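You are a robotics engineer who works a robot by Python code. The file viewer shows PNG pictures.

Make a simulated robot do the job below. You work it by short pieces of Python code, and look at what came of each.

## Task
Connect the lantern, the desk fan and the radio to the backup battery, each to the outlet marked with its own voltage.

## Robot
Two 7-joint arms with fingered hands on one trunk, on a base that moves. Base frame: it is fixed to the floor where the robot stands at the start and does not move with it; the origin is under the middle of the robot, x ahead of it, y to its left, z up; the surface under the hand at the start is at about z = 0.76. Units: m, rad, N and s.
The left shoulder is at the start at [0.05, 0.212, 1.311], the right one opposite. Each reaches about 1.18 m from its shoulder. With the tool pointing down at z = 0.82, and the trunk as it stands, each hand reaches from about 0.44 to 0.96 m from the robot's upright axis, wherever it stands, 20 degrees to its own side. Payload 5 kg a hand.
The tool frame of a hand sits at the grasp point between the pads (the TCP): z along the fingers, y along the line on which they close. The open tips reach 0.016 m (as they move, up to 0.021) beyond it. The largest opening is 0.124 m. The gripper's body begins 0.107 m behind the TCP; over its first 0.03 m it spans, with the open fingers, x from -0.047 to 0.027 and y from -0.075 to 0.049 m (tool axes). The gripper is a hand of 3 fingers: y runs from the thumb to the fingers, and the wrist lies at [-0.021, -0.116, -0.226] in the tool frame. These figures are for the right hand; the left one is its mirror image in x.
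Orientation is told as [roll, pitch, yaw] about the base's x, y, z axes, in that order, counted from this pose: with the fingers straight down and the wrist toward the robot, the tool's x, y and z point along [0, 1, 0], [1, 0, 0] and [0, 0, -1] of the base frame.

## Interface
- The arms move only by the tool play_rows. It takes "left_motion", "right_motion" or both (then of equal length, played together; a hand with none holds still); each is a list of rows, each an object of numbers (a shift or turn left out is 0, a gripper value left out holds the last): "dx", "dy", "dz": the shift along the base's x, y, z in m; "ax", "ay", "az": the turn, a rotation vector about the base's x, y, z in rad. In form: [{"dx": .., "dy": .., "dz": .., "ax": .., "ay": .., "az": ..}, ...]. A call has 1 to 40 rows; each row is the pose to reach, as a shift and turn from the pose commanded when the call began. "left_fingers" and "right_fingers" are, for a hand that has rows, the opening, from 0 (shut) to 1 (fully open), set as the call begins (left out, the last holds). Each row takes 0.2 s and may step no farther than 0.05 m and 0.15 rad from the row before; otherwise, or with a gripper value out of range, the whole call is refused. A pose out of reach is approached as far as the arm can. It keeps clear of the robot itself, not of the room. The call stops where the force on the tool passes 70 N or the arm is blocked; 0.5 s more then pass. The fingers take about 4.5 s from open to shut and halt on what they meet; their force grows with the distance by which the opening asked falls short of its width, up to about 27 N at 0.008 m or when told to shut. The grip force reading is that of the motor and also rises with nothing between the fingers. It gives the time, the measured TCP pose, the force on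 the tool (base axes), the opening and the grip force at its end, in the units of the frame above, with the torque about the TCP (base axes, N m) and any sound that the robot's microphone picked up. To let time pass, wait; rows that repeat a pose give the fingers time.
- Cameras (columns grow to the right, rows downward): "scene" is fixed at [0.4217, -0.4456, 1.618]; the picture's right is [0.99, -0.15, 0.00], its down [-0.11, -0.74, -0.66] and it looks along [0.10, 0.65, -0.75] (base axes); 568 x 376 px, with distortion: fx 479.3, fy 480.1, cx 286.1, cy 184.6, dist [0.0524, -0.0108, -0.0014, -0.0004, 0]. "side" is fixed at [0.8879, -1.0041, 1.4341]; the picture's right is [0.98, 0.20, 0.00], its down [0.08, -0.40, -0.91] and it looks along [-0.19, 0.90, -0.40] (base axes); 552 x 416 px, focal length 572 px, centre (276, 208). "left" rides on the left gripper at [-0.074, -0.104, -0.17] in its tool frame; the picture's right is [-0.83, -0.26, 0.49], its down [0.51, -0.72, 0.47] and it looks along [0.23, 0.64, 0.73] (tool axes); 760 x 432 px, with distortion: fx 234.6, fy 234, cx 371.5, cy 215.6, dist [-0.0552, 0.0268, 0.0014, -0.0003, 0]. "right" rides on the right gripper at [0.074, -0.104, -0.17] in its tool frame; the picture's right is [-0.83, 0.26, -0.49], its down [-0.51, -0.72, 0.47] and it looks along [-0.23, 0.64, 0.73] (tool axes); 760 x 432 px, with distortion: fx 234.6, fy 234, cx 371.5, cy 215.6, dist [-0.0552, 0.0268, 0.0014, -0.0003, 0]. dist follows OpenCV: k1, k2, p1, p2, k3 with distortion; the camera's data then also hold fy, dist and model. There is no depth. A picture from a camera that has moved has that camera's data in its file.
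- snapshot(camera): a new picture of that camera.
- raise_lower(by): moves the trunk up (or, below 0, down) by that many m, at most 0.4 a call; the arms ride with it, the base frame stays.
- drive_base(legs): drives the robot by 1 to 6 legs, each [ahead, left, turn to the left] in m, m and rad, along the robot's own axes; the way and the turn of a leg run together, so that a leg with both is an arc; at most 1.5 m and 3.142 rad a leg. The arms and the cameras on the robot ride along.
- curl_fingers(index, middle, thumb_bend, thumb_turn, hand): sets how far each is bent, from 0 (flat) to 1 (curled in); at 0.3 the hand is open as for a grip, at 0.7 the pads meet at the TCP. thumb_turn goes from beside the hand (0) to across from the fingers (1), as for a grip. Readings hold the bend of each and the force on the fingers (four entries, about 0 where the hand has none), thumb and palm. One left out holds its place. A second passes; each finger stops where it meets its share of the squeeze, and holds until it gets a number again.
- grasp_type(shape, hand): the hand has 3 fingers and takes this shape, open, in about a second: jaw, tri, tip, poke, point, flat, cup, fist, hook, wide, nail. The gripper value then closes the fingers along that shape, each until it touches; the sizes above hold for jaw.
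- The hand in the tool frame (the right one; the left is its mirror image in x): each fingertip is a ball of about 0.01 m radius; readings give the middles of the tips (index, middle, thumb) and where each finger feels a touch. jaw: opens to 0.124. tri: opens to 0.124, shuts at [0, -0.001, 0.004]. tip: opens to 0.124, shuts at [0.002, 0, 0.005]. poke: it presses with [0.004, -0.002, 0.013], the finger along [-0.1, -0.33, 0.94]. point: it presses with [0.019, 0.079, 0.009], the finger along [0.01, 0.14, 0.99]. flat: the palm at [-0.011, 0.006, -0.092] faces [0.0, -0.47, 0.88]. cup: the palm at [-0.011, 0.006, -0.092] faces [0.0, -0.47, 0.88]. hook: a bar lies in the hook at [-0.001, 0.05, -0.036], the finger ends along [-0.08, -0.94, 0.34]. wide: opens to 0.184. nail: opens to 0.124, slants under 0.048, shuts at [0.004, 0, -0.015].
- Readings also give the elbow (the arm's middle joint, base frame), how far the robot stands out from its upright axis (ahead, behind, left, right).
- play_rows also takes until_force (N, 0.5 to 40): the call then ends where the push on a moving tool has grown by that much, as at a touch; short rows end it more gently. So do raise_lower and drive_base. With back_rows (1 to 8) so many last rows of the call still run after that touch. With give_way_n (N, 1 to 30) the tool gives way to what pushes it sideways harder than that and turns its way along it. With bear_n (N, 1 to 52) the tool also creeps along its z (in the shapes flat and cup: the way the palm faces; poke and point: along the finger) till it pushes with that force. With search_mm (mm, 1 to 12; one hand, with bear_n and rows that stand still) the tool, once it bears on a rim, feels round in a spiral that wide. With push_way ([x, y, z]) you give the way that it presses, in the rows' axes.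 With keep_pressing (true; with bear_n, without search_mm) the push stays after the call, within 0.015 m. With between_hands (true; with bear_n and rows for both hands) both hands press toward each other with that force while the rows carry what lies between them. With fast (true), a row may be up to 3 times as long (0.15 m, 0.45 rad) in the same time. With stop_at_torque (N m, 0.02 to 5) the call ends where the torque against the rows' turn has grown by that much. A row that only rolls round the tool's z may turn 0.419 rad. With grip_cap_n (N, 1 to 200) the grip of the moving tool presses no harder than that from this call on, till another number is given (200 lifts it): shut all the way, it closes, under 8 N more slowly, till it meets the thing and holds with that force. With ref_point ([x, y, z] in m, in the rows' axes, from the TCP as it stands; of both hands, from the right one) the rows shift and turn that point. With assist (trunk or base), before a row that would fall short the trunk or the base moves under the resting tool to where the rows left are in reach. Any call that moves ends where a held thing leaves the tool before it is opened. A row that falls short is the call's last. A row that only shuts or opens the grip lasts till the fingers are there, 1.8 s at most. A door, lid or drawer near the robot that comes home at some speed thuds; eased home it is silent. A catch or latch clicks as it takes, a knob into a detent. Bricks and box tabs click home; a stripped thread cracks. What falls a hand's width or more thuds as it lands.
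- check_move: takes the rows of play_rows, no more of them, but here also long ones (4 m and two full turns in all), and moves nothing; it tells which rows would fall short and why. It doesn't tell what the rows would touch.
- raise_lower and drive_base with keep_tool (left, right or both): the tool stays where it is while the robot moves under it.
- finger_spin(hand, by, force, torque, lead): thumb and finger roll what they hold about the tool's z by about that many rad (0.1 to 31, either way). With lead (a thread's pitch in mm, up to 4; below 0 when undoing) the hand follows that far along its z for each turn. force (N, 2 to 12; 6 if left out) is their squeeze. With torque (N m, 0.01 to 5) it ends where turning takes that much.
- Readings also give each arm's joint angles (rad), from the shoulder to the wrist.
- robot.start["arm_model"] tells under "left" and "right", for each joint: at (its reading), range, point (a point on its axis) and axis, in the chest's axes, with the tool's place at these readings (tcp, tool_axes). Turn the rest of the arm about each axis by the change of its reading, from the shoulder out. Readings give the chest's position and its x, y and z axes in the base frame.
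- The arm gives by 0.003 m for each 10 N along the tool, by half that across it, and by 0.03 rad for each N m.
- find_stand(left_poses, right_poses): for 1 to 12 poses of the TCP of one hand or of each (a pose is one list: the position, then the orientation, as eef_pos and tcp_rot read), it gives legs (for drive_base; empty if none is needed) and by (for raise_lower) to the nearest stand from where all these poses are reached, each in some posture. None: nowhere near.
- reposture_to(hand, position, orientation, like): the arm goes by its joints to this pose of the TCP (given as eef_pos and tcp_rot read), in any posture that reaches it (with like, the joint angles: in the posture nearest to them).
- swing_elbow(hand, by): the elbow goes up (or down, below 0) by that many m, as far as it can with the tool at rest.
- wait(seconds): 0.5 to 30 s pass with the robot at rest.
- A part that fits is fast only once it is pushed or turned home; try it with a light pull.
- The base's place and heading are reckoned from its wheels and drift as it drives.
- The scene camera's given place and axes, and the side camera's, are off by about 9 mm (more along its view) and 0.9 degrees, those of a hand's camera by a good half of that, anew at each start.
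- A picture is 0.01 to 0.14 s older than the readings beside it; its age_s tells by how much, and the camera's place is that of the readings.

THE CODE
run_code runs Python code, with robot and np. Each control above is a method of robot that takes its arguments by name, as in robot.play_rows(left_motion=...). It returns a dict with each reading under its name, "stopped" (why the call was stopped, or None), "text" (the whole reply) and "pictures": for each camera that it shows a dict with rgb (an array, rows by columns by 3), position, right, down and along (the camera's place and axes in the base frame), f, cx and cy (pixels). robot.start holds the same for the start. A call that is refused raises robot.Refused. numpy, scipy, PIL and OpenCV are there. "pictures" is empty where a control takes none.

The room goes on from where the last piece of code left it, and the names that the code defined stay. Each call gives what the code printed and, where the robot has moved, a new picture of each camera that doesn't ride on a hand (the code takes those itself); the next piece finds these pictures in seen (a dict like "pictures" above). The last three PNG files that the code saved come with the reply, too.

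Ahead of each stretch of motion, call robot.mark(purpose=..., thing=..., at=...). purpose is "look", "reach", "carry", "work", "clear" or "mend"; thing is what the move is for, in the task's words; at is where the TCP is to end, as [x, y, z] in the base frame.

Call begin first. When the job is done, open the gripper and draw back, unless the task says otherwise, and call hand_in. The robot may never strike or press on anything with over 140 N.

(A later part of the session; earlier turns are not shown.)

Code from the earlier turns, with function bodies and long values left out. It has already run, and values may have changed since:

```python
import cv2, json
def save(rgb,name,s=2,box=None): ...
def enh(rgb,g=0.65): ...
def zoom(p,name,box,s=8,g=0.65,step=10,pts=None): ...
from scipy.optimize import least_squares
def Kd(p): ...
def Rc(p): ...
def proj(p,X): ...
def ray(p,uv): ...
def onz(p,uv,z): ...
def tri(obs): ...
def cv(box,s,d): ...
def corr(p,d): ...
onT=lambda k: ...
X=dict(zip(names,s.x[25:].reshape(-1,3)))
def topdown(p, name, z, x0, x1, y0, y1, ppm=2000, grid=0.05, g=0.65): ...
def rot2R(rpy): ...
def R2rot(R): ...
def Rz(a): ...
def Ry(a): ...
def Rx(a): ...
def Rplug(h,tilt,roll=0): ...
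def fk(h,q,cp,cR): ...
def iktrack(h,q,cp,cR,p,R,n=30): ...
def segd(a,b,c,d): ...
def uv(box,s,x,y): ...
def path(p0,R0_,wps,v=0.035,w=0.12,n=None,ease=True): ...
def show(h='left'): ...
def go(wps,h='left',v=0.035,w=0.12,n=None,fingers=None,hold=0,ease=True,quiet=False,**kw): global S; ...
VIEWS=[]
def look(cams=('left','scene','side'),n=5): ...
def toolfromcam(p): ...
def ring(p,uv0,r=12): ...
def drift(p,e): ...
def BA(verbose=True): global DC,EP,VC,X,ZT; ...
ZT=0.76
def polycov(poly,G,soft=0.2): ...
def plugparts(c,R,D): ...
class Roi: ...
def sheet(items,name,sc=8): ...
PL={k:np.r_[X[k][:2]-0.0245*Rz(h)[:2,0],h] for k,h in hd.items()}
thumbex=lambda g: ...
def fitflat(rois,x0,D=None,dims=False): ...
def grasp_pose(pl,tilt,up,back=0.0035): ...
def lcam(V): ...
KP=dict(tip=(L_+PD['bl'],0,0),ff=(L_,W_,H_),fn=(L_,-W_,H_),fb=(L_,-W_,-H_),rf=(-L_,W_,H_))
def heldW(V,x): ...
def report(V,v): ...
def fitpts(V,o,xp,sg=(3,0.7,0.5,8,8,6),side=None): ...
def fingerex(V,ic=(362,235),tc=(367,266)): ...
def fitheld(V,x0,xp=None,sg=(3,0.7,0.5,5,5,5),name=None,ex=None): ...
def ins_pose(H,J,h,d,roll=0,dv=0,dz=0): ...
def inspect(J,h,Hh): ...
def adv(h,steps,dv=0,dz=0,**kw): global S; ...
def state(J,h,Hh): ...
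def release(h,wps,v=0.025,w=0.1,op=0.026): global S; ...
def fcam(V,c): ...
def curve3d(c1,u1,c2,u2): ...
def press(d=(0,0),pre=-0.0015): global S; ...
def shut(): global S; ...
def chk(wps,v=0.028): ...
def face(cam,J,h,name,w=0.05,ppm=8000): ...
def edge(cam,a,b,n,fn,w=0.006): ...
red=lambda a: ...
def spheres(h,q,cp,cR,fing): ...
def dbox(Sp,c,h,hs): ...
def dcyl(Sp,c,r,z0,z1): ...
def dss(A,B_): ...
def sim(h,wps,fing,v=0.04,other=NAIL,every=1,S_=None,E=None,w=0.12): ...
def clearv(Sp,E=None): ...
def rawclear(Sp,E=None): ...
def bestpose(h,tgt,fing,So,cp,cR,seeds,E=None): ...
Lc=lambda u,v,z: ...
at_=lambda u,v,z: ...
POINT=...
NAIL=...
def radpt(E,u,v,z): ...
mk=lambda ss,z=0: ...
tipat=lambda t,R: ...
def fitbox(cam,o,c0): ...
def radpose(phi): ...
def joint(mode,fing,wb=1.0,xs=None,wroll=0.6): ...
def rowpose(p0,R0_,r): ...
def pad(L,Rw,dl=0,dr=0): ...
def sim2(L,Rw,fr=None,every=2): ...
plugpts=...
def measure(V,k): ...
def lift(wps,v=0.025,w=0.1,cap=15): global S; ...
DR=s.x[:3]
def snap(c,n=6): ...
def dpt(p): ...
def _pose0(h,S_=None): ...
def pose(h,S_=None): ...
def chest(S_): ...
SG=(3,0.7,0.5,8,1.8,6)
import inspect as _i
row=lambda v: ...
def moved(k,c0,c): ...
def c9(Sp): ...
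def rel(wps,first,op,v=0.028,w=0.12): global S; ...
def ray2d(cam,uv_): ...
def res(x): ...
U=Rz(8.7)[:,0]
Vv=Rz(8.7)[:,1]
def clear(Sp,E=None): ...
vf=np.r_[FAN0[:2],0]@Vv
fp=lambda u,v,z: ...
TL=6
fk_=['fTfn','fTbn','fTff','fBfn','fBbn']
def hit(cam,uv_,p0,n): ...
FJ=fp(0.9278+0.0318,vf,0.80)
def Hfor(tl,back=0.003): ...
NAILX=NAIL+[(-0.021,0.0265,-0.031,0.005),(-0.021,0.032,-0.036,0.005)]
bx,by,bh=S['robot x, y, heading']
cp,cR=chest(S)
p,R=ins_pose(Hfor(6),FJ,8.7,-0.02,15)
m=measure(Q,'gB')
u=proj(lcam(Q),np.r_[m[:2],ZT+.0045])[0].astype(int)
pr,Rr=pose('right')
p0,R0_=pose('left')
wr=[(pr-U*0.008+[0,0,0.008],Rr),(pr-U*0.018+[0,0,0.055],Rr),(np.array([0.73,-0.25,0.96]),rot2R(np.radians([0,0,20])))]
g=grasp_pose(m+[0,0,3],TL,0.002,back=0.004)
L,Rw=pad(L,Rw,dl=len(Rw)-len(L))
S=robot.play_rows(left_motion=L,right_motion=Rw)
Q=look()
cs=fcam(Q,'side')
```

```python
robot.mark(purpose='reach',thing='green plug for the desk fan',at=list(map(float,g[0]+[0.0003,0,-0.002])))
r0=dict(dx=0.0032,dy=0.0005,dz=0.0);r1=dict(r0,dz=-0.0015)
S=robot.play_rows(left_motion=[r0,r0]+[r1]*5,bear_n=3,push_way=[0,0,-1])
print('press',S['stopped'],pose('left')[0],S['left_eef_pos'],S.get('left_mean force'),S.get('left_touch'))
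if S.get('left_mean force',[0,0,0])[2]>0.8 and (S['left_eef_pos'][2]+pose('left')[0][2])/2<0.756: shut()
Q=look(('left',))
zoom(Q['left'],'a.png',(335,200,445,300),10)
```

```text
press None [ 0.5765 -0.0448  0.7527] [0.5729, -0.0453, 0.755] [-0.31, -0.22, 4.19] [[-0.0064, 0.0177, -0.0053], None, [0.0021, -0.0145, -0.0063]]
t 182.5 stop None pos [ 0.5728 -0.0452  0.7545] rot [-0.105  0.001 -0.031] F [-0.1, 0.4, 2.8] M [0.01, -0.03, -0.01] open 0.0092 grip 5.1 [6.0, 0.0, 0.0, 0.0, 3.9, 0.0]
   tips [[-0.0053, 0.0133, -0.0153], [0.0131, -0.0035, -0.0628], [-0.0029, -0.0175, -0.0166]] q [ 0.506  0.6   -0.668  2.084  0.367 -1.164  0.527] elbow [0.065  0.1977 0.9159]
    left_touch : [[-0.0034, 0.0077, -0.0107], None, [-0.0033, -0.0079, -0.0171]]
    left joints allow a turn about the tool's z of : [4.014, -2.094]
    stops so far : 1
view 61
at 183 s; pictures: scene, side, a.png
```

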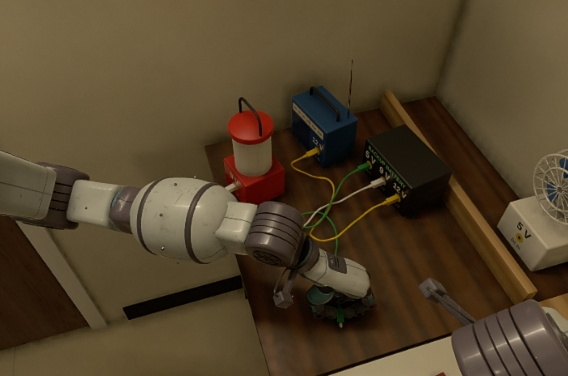

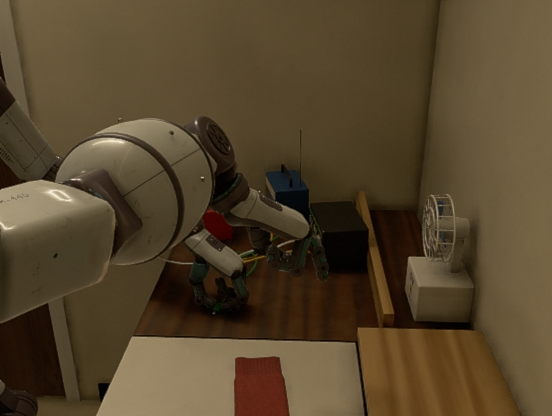

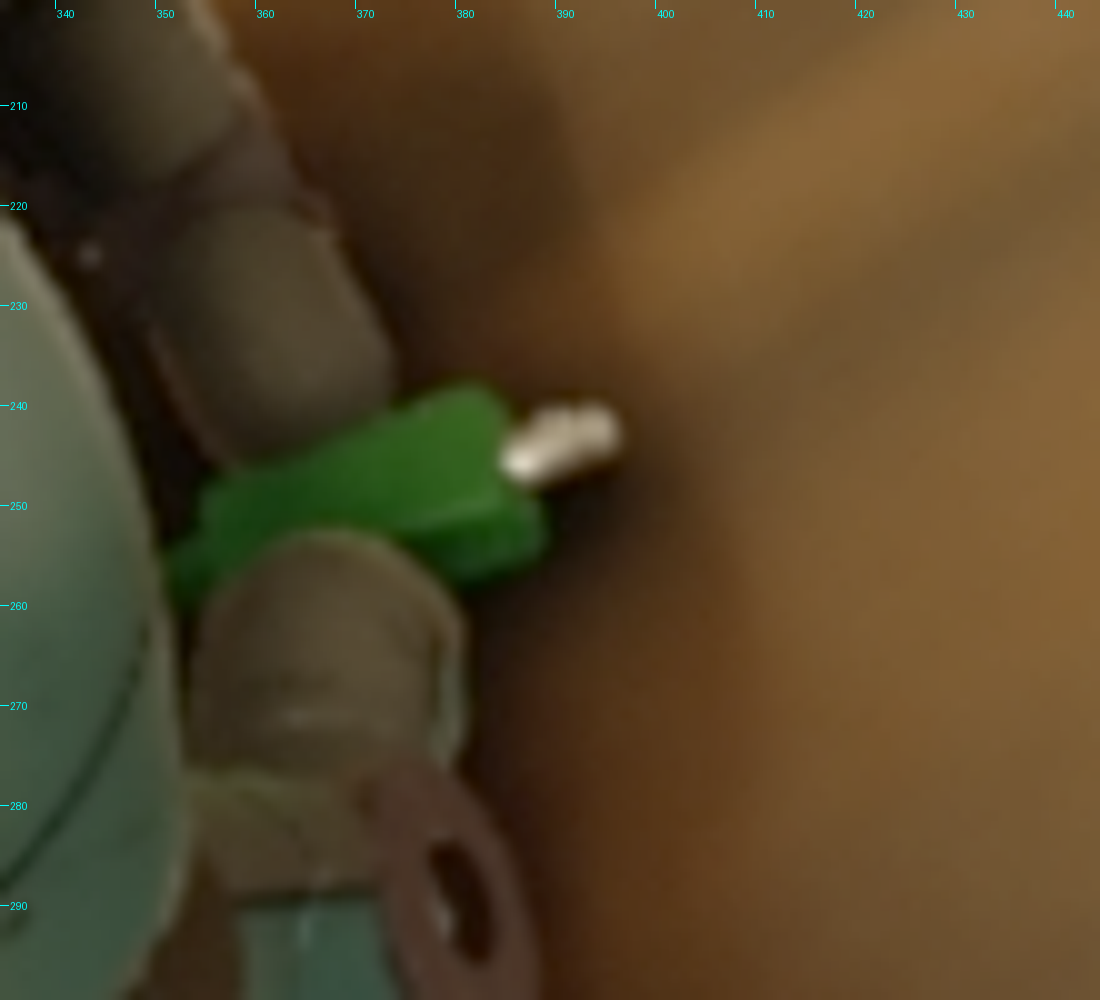

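```python
H=fitpts(Q,cv((335,200,445,300),10,dict(tip=(617,420),ff=(484,376),fn=(520,490),fb=(552,545),rf=(195,485))),Hfor(6,0.004),sg=SG);print(H)
p0,R0_=pose('left')
wl=[(p0+[0.012,0.008,0.042],Rplug(-84,TL)),((0.69,0.005,0.82),Rplug(-38,TL))]
ok=sim('left',wl,NAILX,other=POINT,v=0.03,every=2)
if ok:
    robot.mark(purpose='carry',thing='green plug to the desk fan',at=list(map(float,wl[-1][0])))
    lift(wl,v=0.025,w=0.11,cap=20)
    Q=look()
    zoom(Q['left'],'a.png',(0,0,760,432),2)
```

```text
held [-8.2 -1.9 -9.9 -2.9 -2.6 -3. ] tip [ 0.5723 -0.0748  0.7616] tip in tool [-0.0311 -0.0031 -0.0061] heading -94.8 pitch(down) 3.4
  res [ 0.4 -0.2  0.  -0.2 -0.6  0.8 -0.5 -0.5  1.   0.5 -0.3  0.7 -0.5  0.   1.1 -0.5]
[-8.1731 -1.9072 -9.8715 -2.9364 -2.5687 -3.0301]
0 [ 0.578 -0.043  0.768] [ 0.51  0.59 -0.65  2.11  0.35 -1.21  0.56] e 0.000 elb [0.07 0.2  0.91] {'tab': (0.012, 21)} arm (0.209, (2, 2))
2 [ 0.596 -0.032  0.8  ] [ 0.53  0.53 -0.61  2.13  0.25 -1.35  0.69] e 0.000 elb [0.09 0.18 0.9 ] {'tab': (0.044, 21)} arm (0.167, (2, 2))
4 [ 0.621 -0.02   0.811] [ 0.56  0.45 -0.59  2.11  0.12 -1.47  0.83] e 0.000 elb [0.12 0.15 0.89] {} arm (0.136, (2, 2))
6 [ 0.651 -0.008  0.818] [ 0.6   0.35 -0.58  2.04 -0.02 -1.58  0.96] e 0.000 elb [0.15 0.11 0.88] {} arm (0.117, (2, 2))
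8 [0.682 0.003 0.82 ] [ 0.65  0.26 -0.57  1.95 -0.15 -1.68  1.09] e 0.000 elb [0.19 0.08 0.87] {} arm (0.096, (2, 13))
9 [0.69  0.005 0.82 ] [ 0.66  0.23 -0.56  1.92 -0.18 -1.7   1.12] e 0.000 elb [0.2  0.07 0.87] {} arm (0.089, (2, 14))
10 every row is in reach
every row is in reach
t 185.7 stop None pos [0.6864 0.0063 0.8205] rot [-0.107  0.004  0.906] F [-0.2, 0.0, 0.2] M [-0.02, 0.01, 0.03] open 0.0063 grip 20.4 [18.1, 0.0, 0.0, 0.0, 18.3, 0.0]
   tips [[-0.0064, 0.0121, -0.0138], [0.013, -0.0028, -0.0707], [-0.0023, -0.0151, -0.0164]] q [ 0.649  0.229 -0.553  1.925 -0.185 -1.696  1.114] elbow [0.1902 0.0691 0.872 ]
    left_touch : [[-0.0016, 0.005, -0.01], None, [-0.0008, -0.0084, -0.0114]]
    left joints allow a turn about the tool's z of : [4.712, -1.047]
    stops so far : 1
view 62
at 186 s; pictures: scene, side, a.png
```

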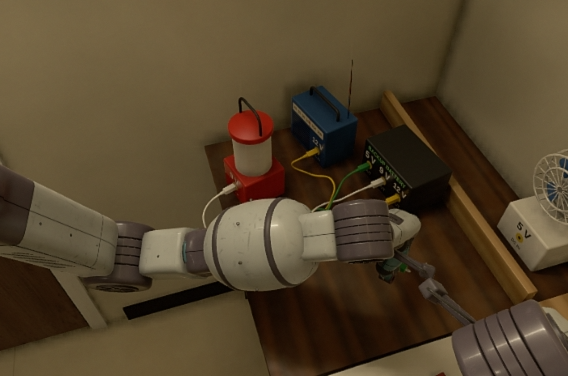

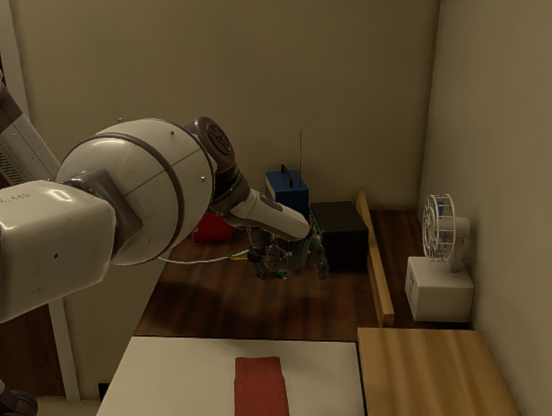

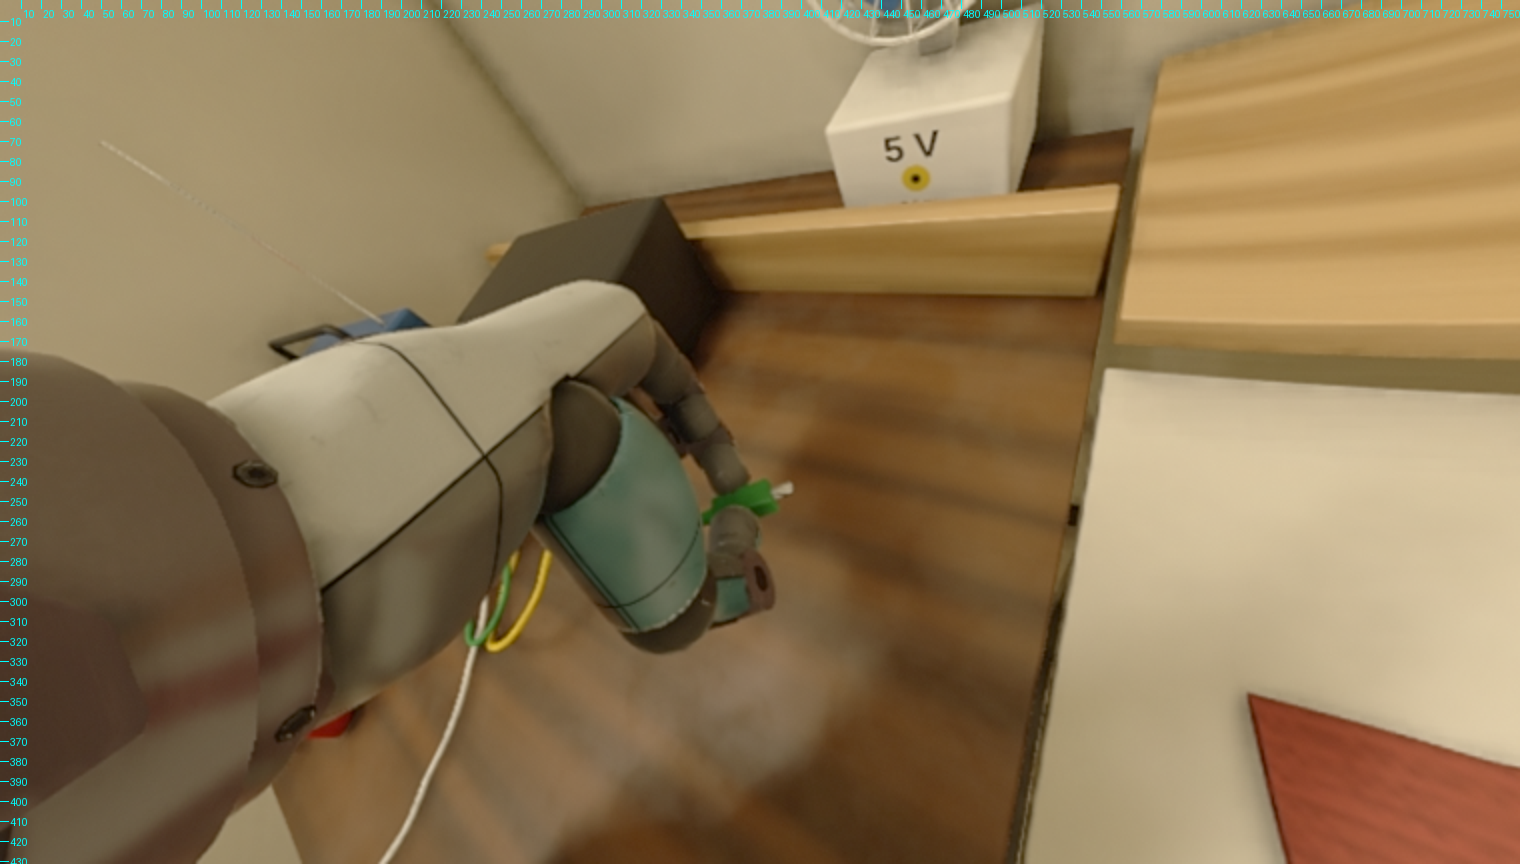

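```python
robot.mark(purpose='carry',thing='green plug to the desk fan',at=list(map(float,pose('left')[0])))
S=robot.drive_base(legs=[[0.01,0,-0.30]],keep_tool='left');show();show('right');print(S['robot x, y, heading'])
Q=look()
zoom(Q['left'],'a.png',(0,0,760,432),2)
```

```text
t 188.7 stop None pos [ 0.6896 -0.0015  0.8217] rot [-0.104 -0.001  0.897] F [0.3, 0.5, -0.1] M [0.01, -0.04, -0.03] open 0.0062 grip 20.5 [17.4, 0.0, 0.1, 0.0, 17.3, 0.1]
   tips [[-0.0064, 0.0121, -0.0138], [0.013, -0.0028, -0.0707], [-0.0031, -0.0156, -0.0166]] q [ 0.45   0.421 -0.297  2.105 -0.141 -1.752  1.216] elbow [0.2121 0.1161 0.8769]
    left_touch : [[-0.003, 0.0046, -0.0113], None, [-0.0021, -0.0078, -0.0119]]
    stops so far : 1
t 188.7 stop None pos [ 0.7241 -0.4464  0.959 ] rot [-0.004  0.009  0.032] F [0.7, 1.1, -0.7] M [0.02, 0.0, -0.04] open 0.119 grip 0.0 [0.0, 0.1, 0.0, 0.0, 0.0, 0.0]
   tips [[0.0192, 0.0767, 0.0002], [-0.0141, -0.0093, -0.0687], [0.0229, 0.0366, -0.0326]] q [ 1.66   0.998 -1.574  2.196 -2.431  1.278 -1.82 ] elbow [ 0.4306 -0.8735  1.2396]
    left_touch : [[-0.003, 0.0046, -0.0113], None, [-0.0021, -0.0078, -0.0119]]
    stops so far : 1
[0.0911, -0.2865, 0.02]
view 63
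at 189 s; pictures: scene, side, a.png
```

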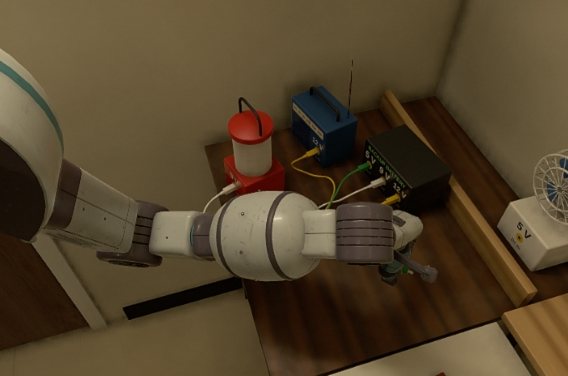

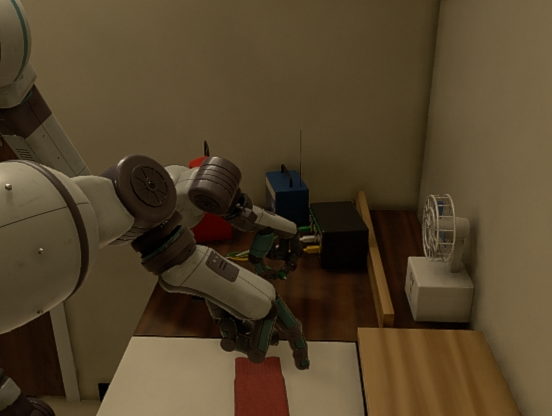

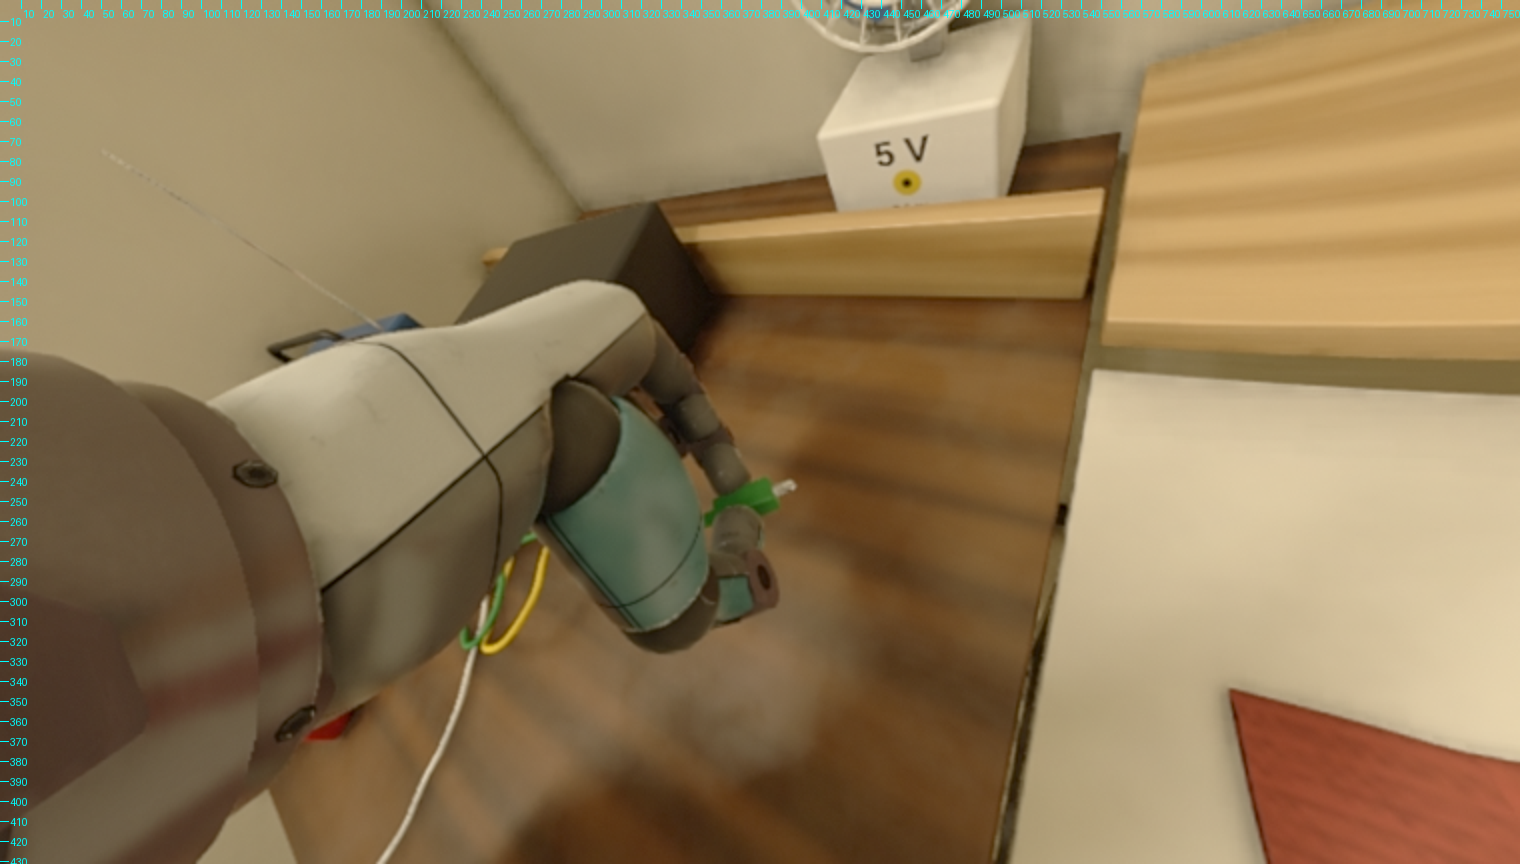

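```python
V0,V1=VIEWS[62],VIEWS[63]
j0=ring(V0['left'],np.array([457.5,89]));j1=ring(V1['left'],np.array([453,91]))
FJ,r_=tri([(lcam(V0),j0),(fcam(V1,'scene'),ring(V1['scene'],np.array([519,237.]),8)),(fcam(V1,'side'),np.array([410.4,288.6]))]);print(FJ,FJ@U,FJ@Vv,r_)
pp=np.array([[552.5,184],[610.5,346],[566,64],[559,92.5],[413,66],[331,98.5],[50.5,71]],np.float32);zz=[0.76,0.762,0.76,0.817,0.844,0.858,1.028]
g0=cv2.cvtColor(V0['left']['rgb'].astype(np.uint8),cv2.COLOR_RGB2GRAY);g1=cv2.cvtColor(V1['left']['rgb'].astype(np.uint8),cv2.COLOR_RGB2GRAY)
g1=np.clip(g1*(g0.mean()/g1.mean()),0,255).astype(np.uint8)
p1,st,_=cv2.calcOpticalFlowPyrLK(g0,g1,pp,None,winSize=(15,15),maxLevel=2);print(np.round(p1-pp,1).tolist())
P3=[np.array(onz(lcam(V0),a,z)).ravel() for a,z in zip(pp[:6],zz)]+[np.array(onz(lcam(V0),j0,FJ[2])).ravel()];o1=np.vstack([p1[:6],j1])
s_=least_squares(lambda e:(proj(drift(lcam(V1),e),P3)-o1).ravel(),np.zeros(3));print('extra drift',s_.x,np.round(s_.fun,1))
zoom(Q['left'],'a.png',(335,200,445,300),12,pts=proj(lcam(Q),[heldW(Q,H)[0]+heldW(Q,H)[1]@v for v in KP.values()]))
zoom(Q['side'],'b.png',(215,215,335,300),9,pts=proj(fcam(Q,'side'),[heldW(Q,H)[0]+heldW(Q,H)[1]@KP['tip']]))
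```

```text
[0.9632 0.0439 0.7987] 0.9587726341248676 -0.10228781429006681 [ 0.6  0.1 -0.5 -0.7  0.2 -0.1]
[[-6.0, 0.8999999761581421], [-8.199999809265137, -2.5], [-6.199999809265137, 2.299999952316284], [-7.599999904632568, 2.0], [-3.9000000953674316, 2.5999999046325684], [-2.9000000953674316, 2.0999999046325684], [12.800000190734863, 5.800000190734863]]
extra drift [-0.0018  0.0026  0.0037] [ 0.  -0.4 -0.2  0.1 -0.  -0.1  0.3 -0.  -0.1  0.2  0.1  0.5  0.1 -0. ]
at 189 s; pictures: a.png, b.png
```

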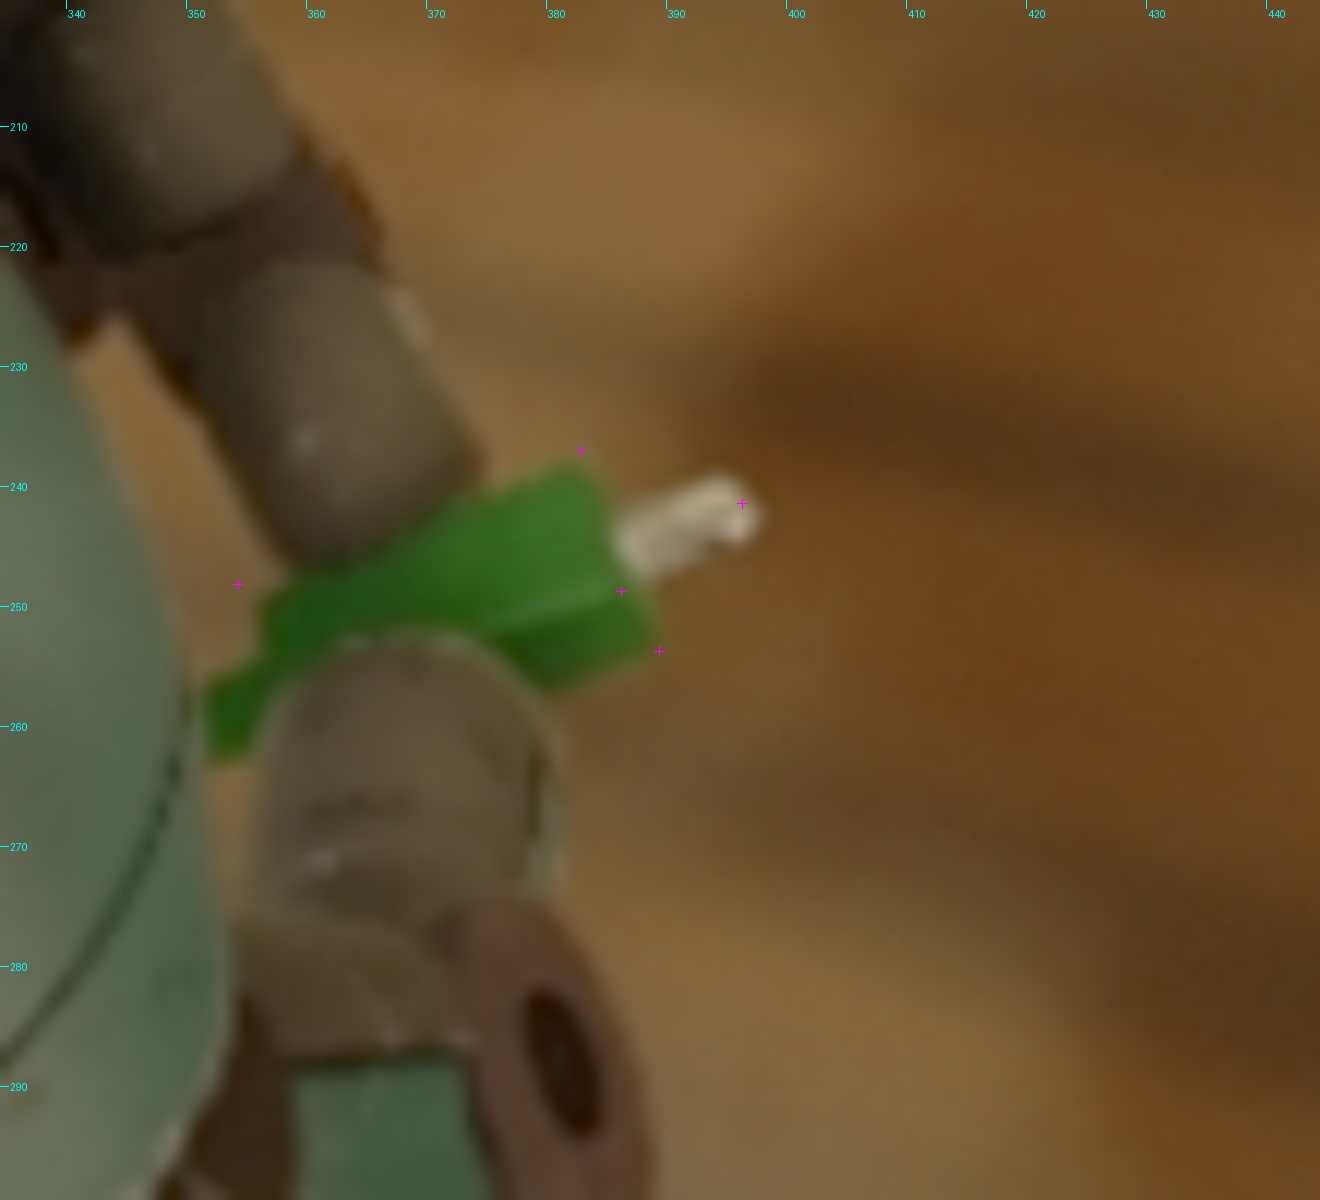

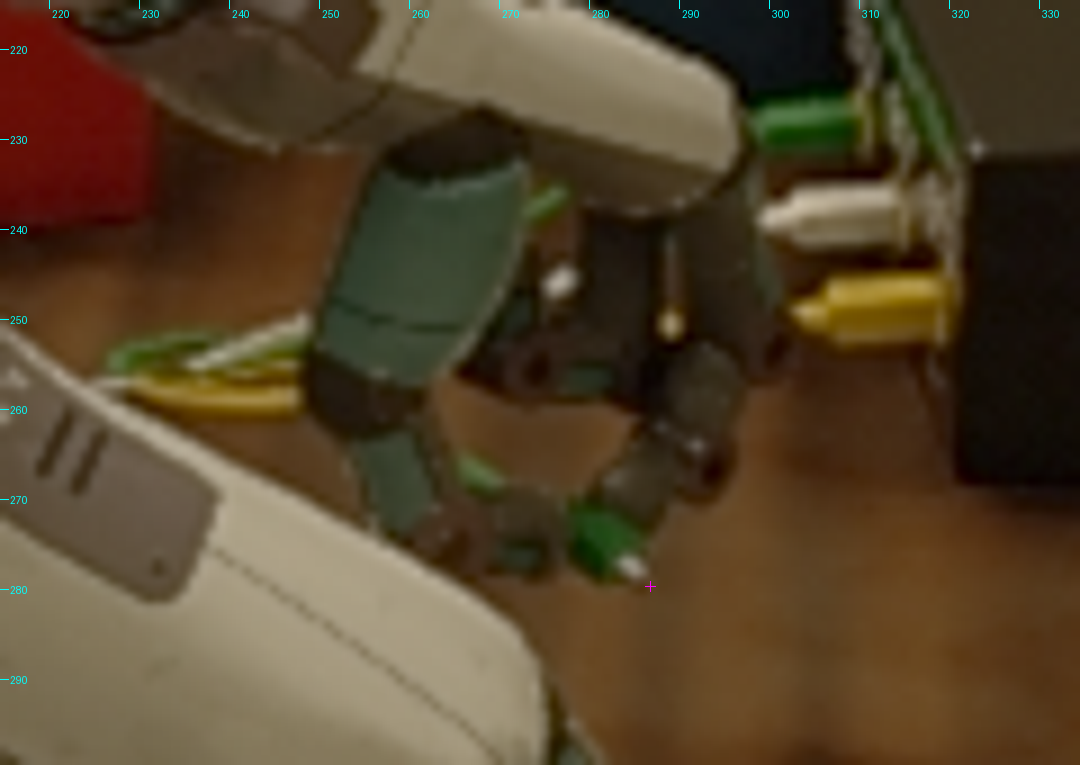

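```python
DR[:]=DR+np.array([-0.0018,0.0024,0.0039])
Q=look(('left','side'))
H=fitpts(Q,cv((335,200,445,300),12,dict(tip=(748,503),ff=(585,450),fn=(628,582),fb=(662,645),rf=(245,602))),H,sg=SG,side=np.array([285.7,278.3]))
FJ=fp(0.9583,-0.1030,0.7997);HF=8.7;roll=15
def ins2(d,dz=0,dv=0,pitch=0,roll_=None):
    r=roll if roll_ is None else roll_
    p,R=ins_pose(H,FJ,HF,d,r,dv,dz);t=FJ+Rz(HF)@[-d,dv,dz];Rp=Rz(HF)@Ry(pitch)@Rz(-HF)
    return t+Rp@(p-t),Rp@R
view=ins2(0.014,0.038,pitch=6)
wl=[((0.79,0.02,0.845),Rplug(-8,TL,6)),((0.88,0.032,0.846),Rplug(9,3,13)),view]
print(view[0]);ok=sim('left',wl,NAILX,other=POINT,v=0.022)
cp,cR=chest(S)
for a in((0.002,0.02,0,10),(0.002,0,0,10),(0.001,0,0,14),(-0.002,0,0,4),(-0.0095,0,0,0)):
    q,e,pts=iktrack('left',S['left_joint angles'],cp,cR,*ins2(*a));print(a,np.round(q,2),clear(spheres('left',q,cp,cR,NAILX)))
```

```text
view 64
held [ -8.6  -2.7 -10.   -1.2  -3.5  -6.9] tip [ 0.7124 -0.0203  0.8307] tip in tool [-0.0315 -0.0032 -0.0066] heading -39.8 pitch(down) 2.5
  res [-0.6 -0.9 -0.5  0.2 -0.8  0.5  1.   1.2  0.  -1.  -0.1 -1.2 -0.3  0.2 -0.5 -0.7  2.2  1.3]
[0.9174 0.0417 0.8308]
0 [0.698 0.002 0.824] [ 0.47  0.4  -0.3   2.08 -0.18 -1.77  1.24] e 0.000 elb [0.22 0.1  0.87] {} arm (0.239, (0, 2))
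1 [0.714 0.005 0.83 ] [ 0.51  0.34 -0.28  2.04 -0.26 -1.81  1.25] e 0.000 elb [0.24 0.08 0.87] {} arm (0.229, (0, 2))
2 [0.734 0.01  0.836] [ 0.54  0.23 -0.24  1.98 -0.4  -1.84  1.24] e 0.000 elb [0.26 0.03 0.86] {} arm (0.219, (0, 2))
3 [0.753 0.014 0.841] [ 0.58  0.11 -0.17  1.9  -0.56 -1.83  1.21] e 0.000 elb [ 0.28 -0.02  0.86] {} arm (0.214, (0, 2))
4 [0.773 0.017 0.844] [ 0.63 -0.   -0.09  1.82 -0.71 -1.8   1.19] e 0.000 elb [ 0.3  -0.07  0.86] {} arm (0.213, (0, 2))
5 [0.794 0.021 0.845] [ 0.68 -0.08 -0.04  1.73 -0.82 -1.78  1.21] e 0.000 elb [ 0.33 -0.11  0.87] {} arm (0.208, (28, 2))
6 [0.814 0.023 0.845] [ 0.74 -0.13  0.    1.63 -0.93 -1.77  1.26] e 0.000 elb [ 0.35 -0.13  0.89] {} arm (0.195, (28, 2))
7 [0.835 0.026 0.846] [ 0.82 -0.17  0.05  1.51 -1.02 -1.78  1.32] e 0.000 elb [ 0.38 -0.14  0.91] {} arm (0.188, (28, 2))
8 [0.856 0.028 0.846] [ 0.89 -0.18  0.07  1.38 -1.08 -1.79  1.39] e 0.000 elb [ 0.41 -0.15  0.93] {'rail': (0.0428, 16)} arm (0.186, (29, 2))
9 [0.876 0.031 0.846] [ 0.95 -0.18  0.09  1.27 -1.11 -1.79  1.44] e 0.000 elb [ 0.44 -0.15  0.95] {'rail': (0.0314, 15)} arm (0.186, (29, 2))
10 [0.895 0.035 0.843] [ 1.   -0.17  0.09  1.18 -1.11 -1.78  1.48] e 0.000 elb [ 0.45 -0.14  0.96] {'rail': (0.025, 15)} arm (0.192, (29, 2))
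11 [0.91  0.039 0.835] [ 1.03 -0.16  0.08  1.1  -1.1  -1.76  1.52] e 0.000 elb [ 0.46 -0.14  0.97] {'fan': (0.0399, 20), 'cage': (0.0474, 11), 'rail': (0.0167, 15)} arm (0.199, (29, 14))
12 [0.917 0.042 0.831] [ 1.04 -0.15  0.08  1.06 -1.1  -1.74  1.53] e 0.000 elb [ 0.47 -0.13  0.97] {'fan': (0.0314, 20), 'cage': (0.0398, 11), 'rail': (0.0139, 15)} arm (0.2, (29, 14))
13 every row is in reach
(0.002, 0.02, 0, 10) [ 1.11 -0.08 -0.03  0.91 -0.95 -1.8   1.58] {'fan': (0.0166, 20), 'cage': (0.0216, 11), 'wallB': (0.0437, 2), 'rail': (0.0117, 15)}
(0.002, 0, 0, 10) [ 1.11 -0.06 -0.08  0.87 -0.9  -1.79  1.63] {'fan': (0.0132, 19), 'cage': (0.0216, 11), 'wallB': (0.0437, 2), 'tab': (0.0332, 15), 'rail': (0.0103, 25)}
(0.001, 0, 0, 14) [ 1.15 -0.08 -0.03  0.79 -0.93 -1.79  1.59] {'fan': (0.0091, 19), 'cage': (0.0143, 11), 'wallB': (0.0332, 2), 'tab': (0.0352, 15), 'rail': (0.0119, 15)}
(-0.002, 0, 0, 4) [ 1.07 -0.02 -0.16  0.93 -0.82 -1.77  1.73] {'fan': (0.0138, 19), 'cage': (0.0269, 11), 'tab': (0.0301, 15), 'rail': (0.0048, 25)}
(-0.0095, 0, 0, 0) [ 1.06  0.02 -0.24  0.94 -0.75 -1.76  1.81] {'fan': (0.0081, 20), 'cage': (0.0254, 11), 'tab': (0.028, 15), 'rail': (0.0035, 25)}
at 189 s; pictures: scene, side
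```

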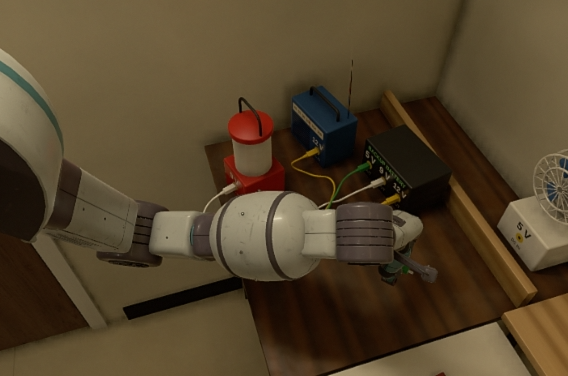

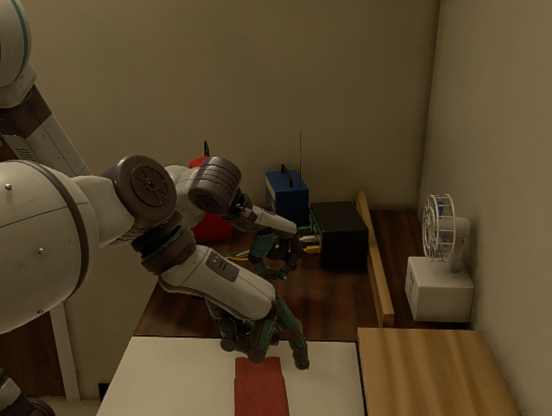

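```python
robot.mark(purpose='carry',thing='green plug to the desk fan',at=list(map(float,view[0])))
go([wl[0],((0.86,0.029,0.846),Rplug(6,4,12))],v=0.022,w=0.11)
if S['stopped'] is None and np.linalg.norm(S['left_force'])<2:
    go([((0.89,0.035,0.843),Rplug(9,3,14)),view],v=0.012,w=0.08,until_force=3.5)
Q=inspect(FJ,HF,H)
zoom(Q['side'],'c.png',(200,200,480,340),5)
```

```text
t 191.2 stop None pos [0.8577 0.0259 0.8467] rot [-0.069 -0.211  1.678] F [-0.4, -0.1, -0.5] M [0.01, 0.03, 0.03] open 0.0062 grip 20.1 [17.2, 0.1, 0.1, 0.0, 17.2, 0.0]
   tips [[-0.0064, 0.0121, -0.0138], [0.013, -0.0028, -0.0707], [-0.0031, -0.0156, -0.0166]] q [ 0.922  0.093 -0.297  1.379 -0.677 -2.012  1.587] elbow [ 0.4249 -0.0341  0.93  ]
    left_touch : [[-0.0027, 0.0052, -0.0112], None, [-0.0018, -0.0088, -0.0112]]
    left joints allow a turn about the tool's z of : [5.236, -1.745]
    stops so far : 1
t 194.2 stop None pos [0.9168 0.0426 0.8328] rot [-0.049 -0.262  1.715] F [-0.2, 0.6, 0.2] M [-0.02, 0.0, -0.01] open 0.0066 grip 20.3 [17.4, 0.0, 0.1, 0.0, 17.4, 0.0]
   tips [[-0.0081, 0.0126, -0.0147], [0.013, -0.0028, -0.0707], [-0.0023, -0.0162, -0.0161]] q [ 1.065  0.056 -0.286  1.07  -0.7   -1.918  1.667] elbow [ 0.4744 -0.0485  0.9717]
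    left_touch : [[-0.0047, 0.0056, -0.0121], None, [-0.0044, -0.0081, -0.014]]
    left joints allow a turn about the tool's z of : [4.189, -1.047]
    stops so far : 1
view 65
tip rel jack (along,left,up) mm [-14.5   3.   39. ]
at 194 s; pictures: scene, side, a.png, b.png, c.png
```

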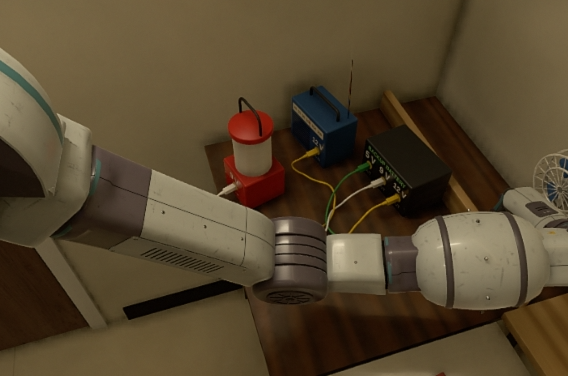

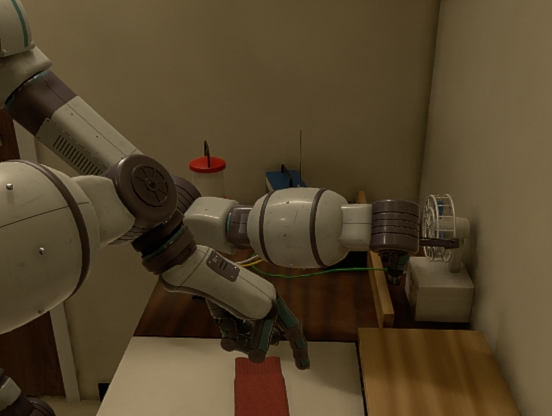

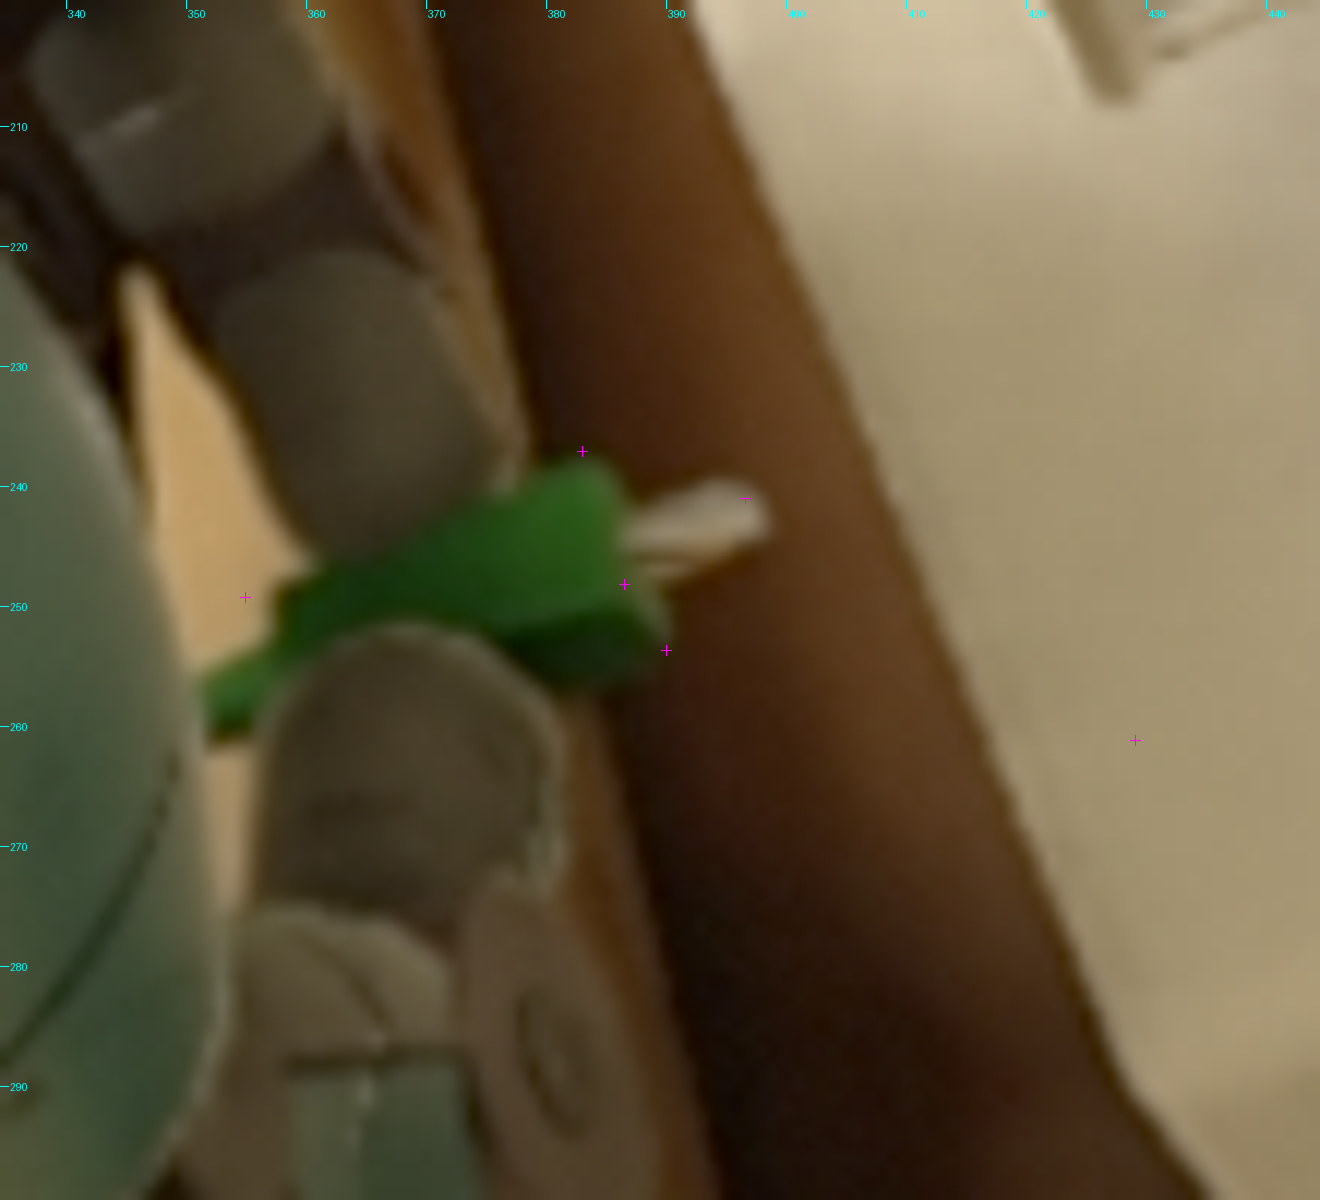

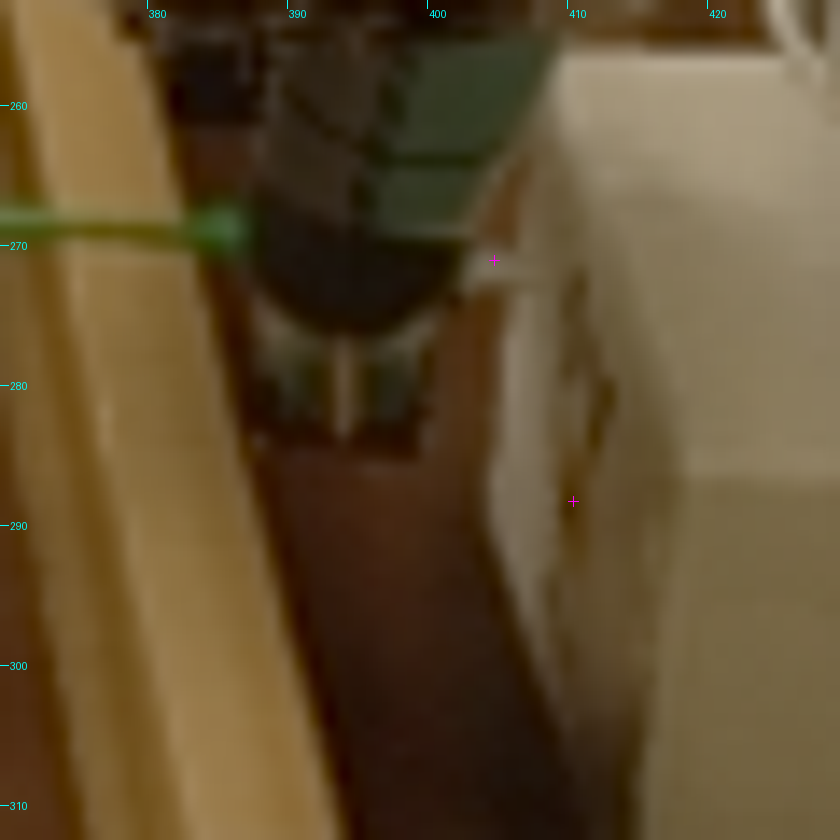

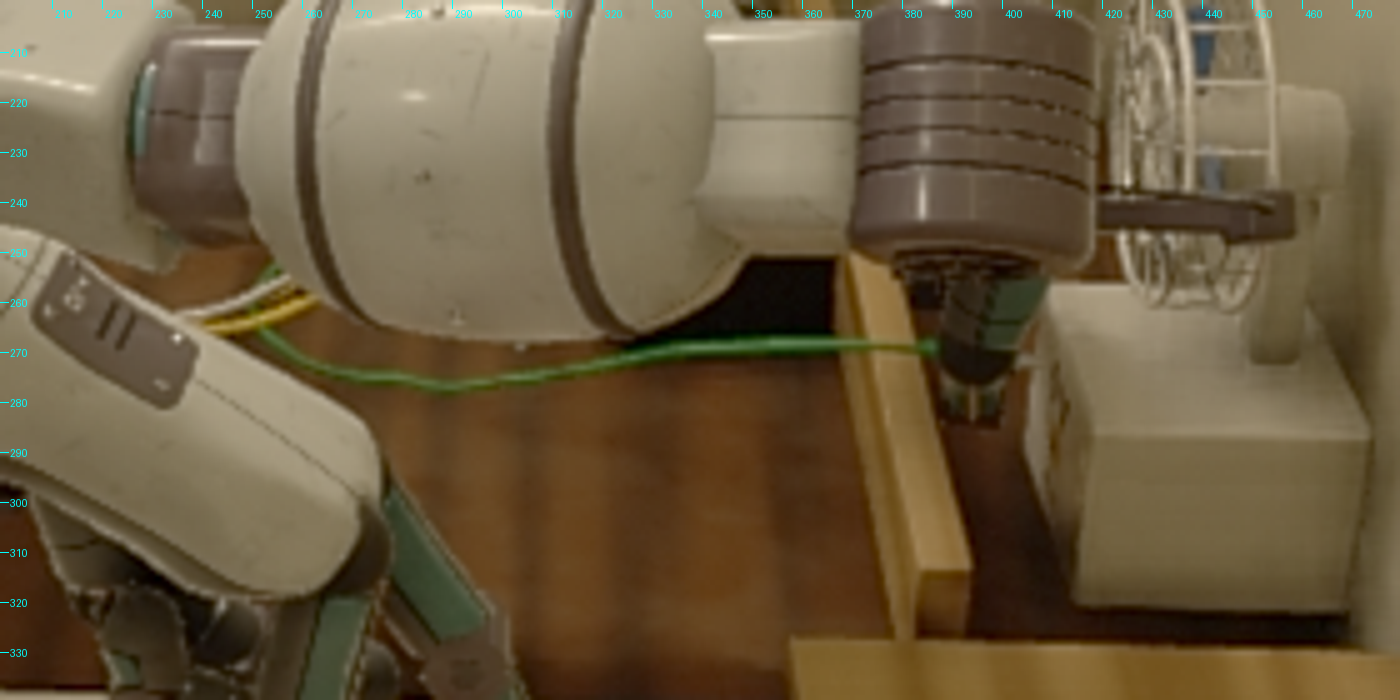

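```python
def fanpts(J=None,hw=0.059):
    J=FJ if J is None else J;o=np.r_[J[:2],J[2]-0.04];F=Rz(HF)
    P=[o+F@[0,v,0.084] for v in np.linspace(-hw,hw,7)]+[o+F@[u_,-hw,z] for u_ in np.linspace(0,0.108,5) for z in(0,0.084)]+[o+F@[0,-hw,z] for z in(0.02,0.04,0.06)]
    P+=[fp(u_,v,0.817) for u_ in(0.8855,0.9055) for v in np.linspace(-0.2215,0.05,12)]
    return P
zoom(Q['left'],'a.png',(320,130,600,400),4,pts=proj(lcam(Q),fanpts()))
V=VIEWS[64]
zoom(V['left'],'b.png',(395,20,525,120),10,pts=proj(lcam(V),fanpts()+[FJ]))
V=VIEWS[62]
zoom(V['left'],'c.png',(395,20,525,120),10,pts=proj(lcam(V),fanpts()+[FJ]))
```

```text
at 194 s; pictures: a.png, b.png, c.png
```

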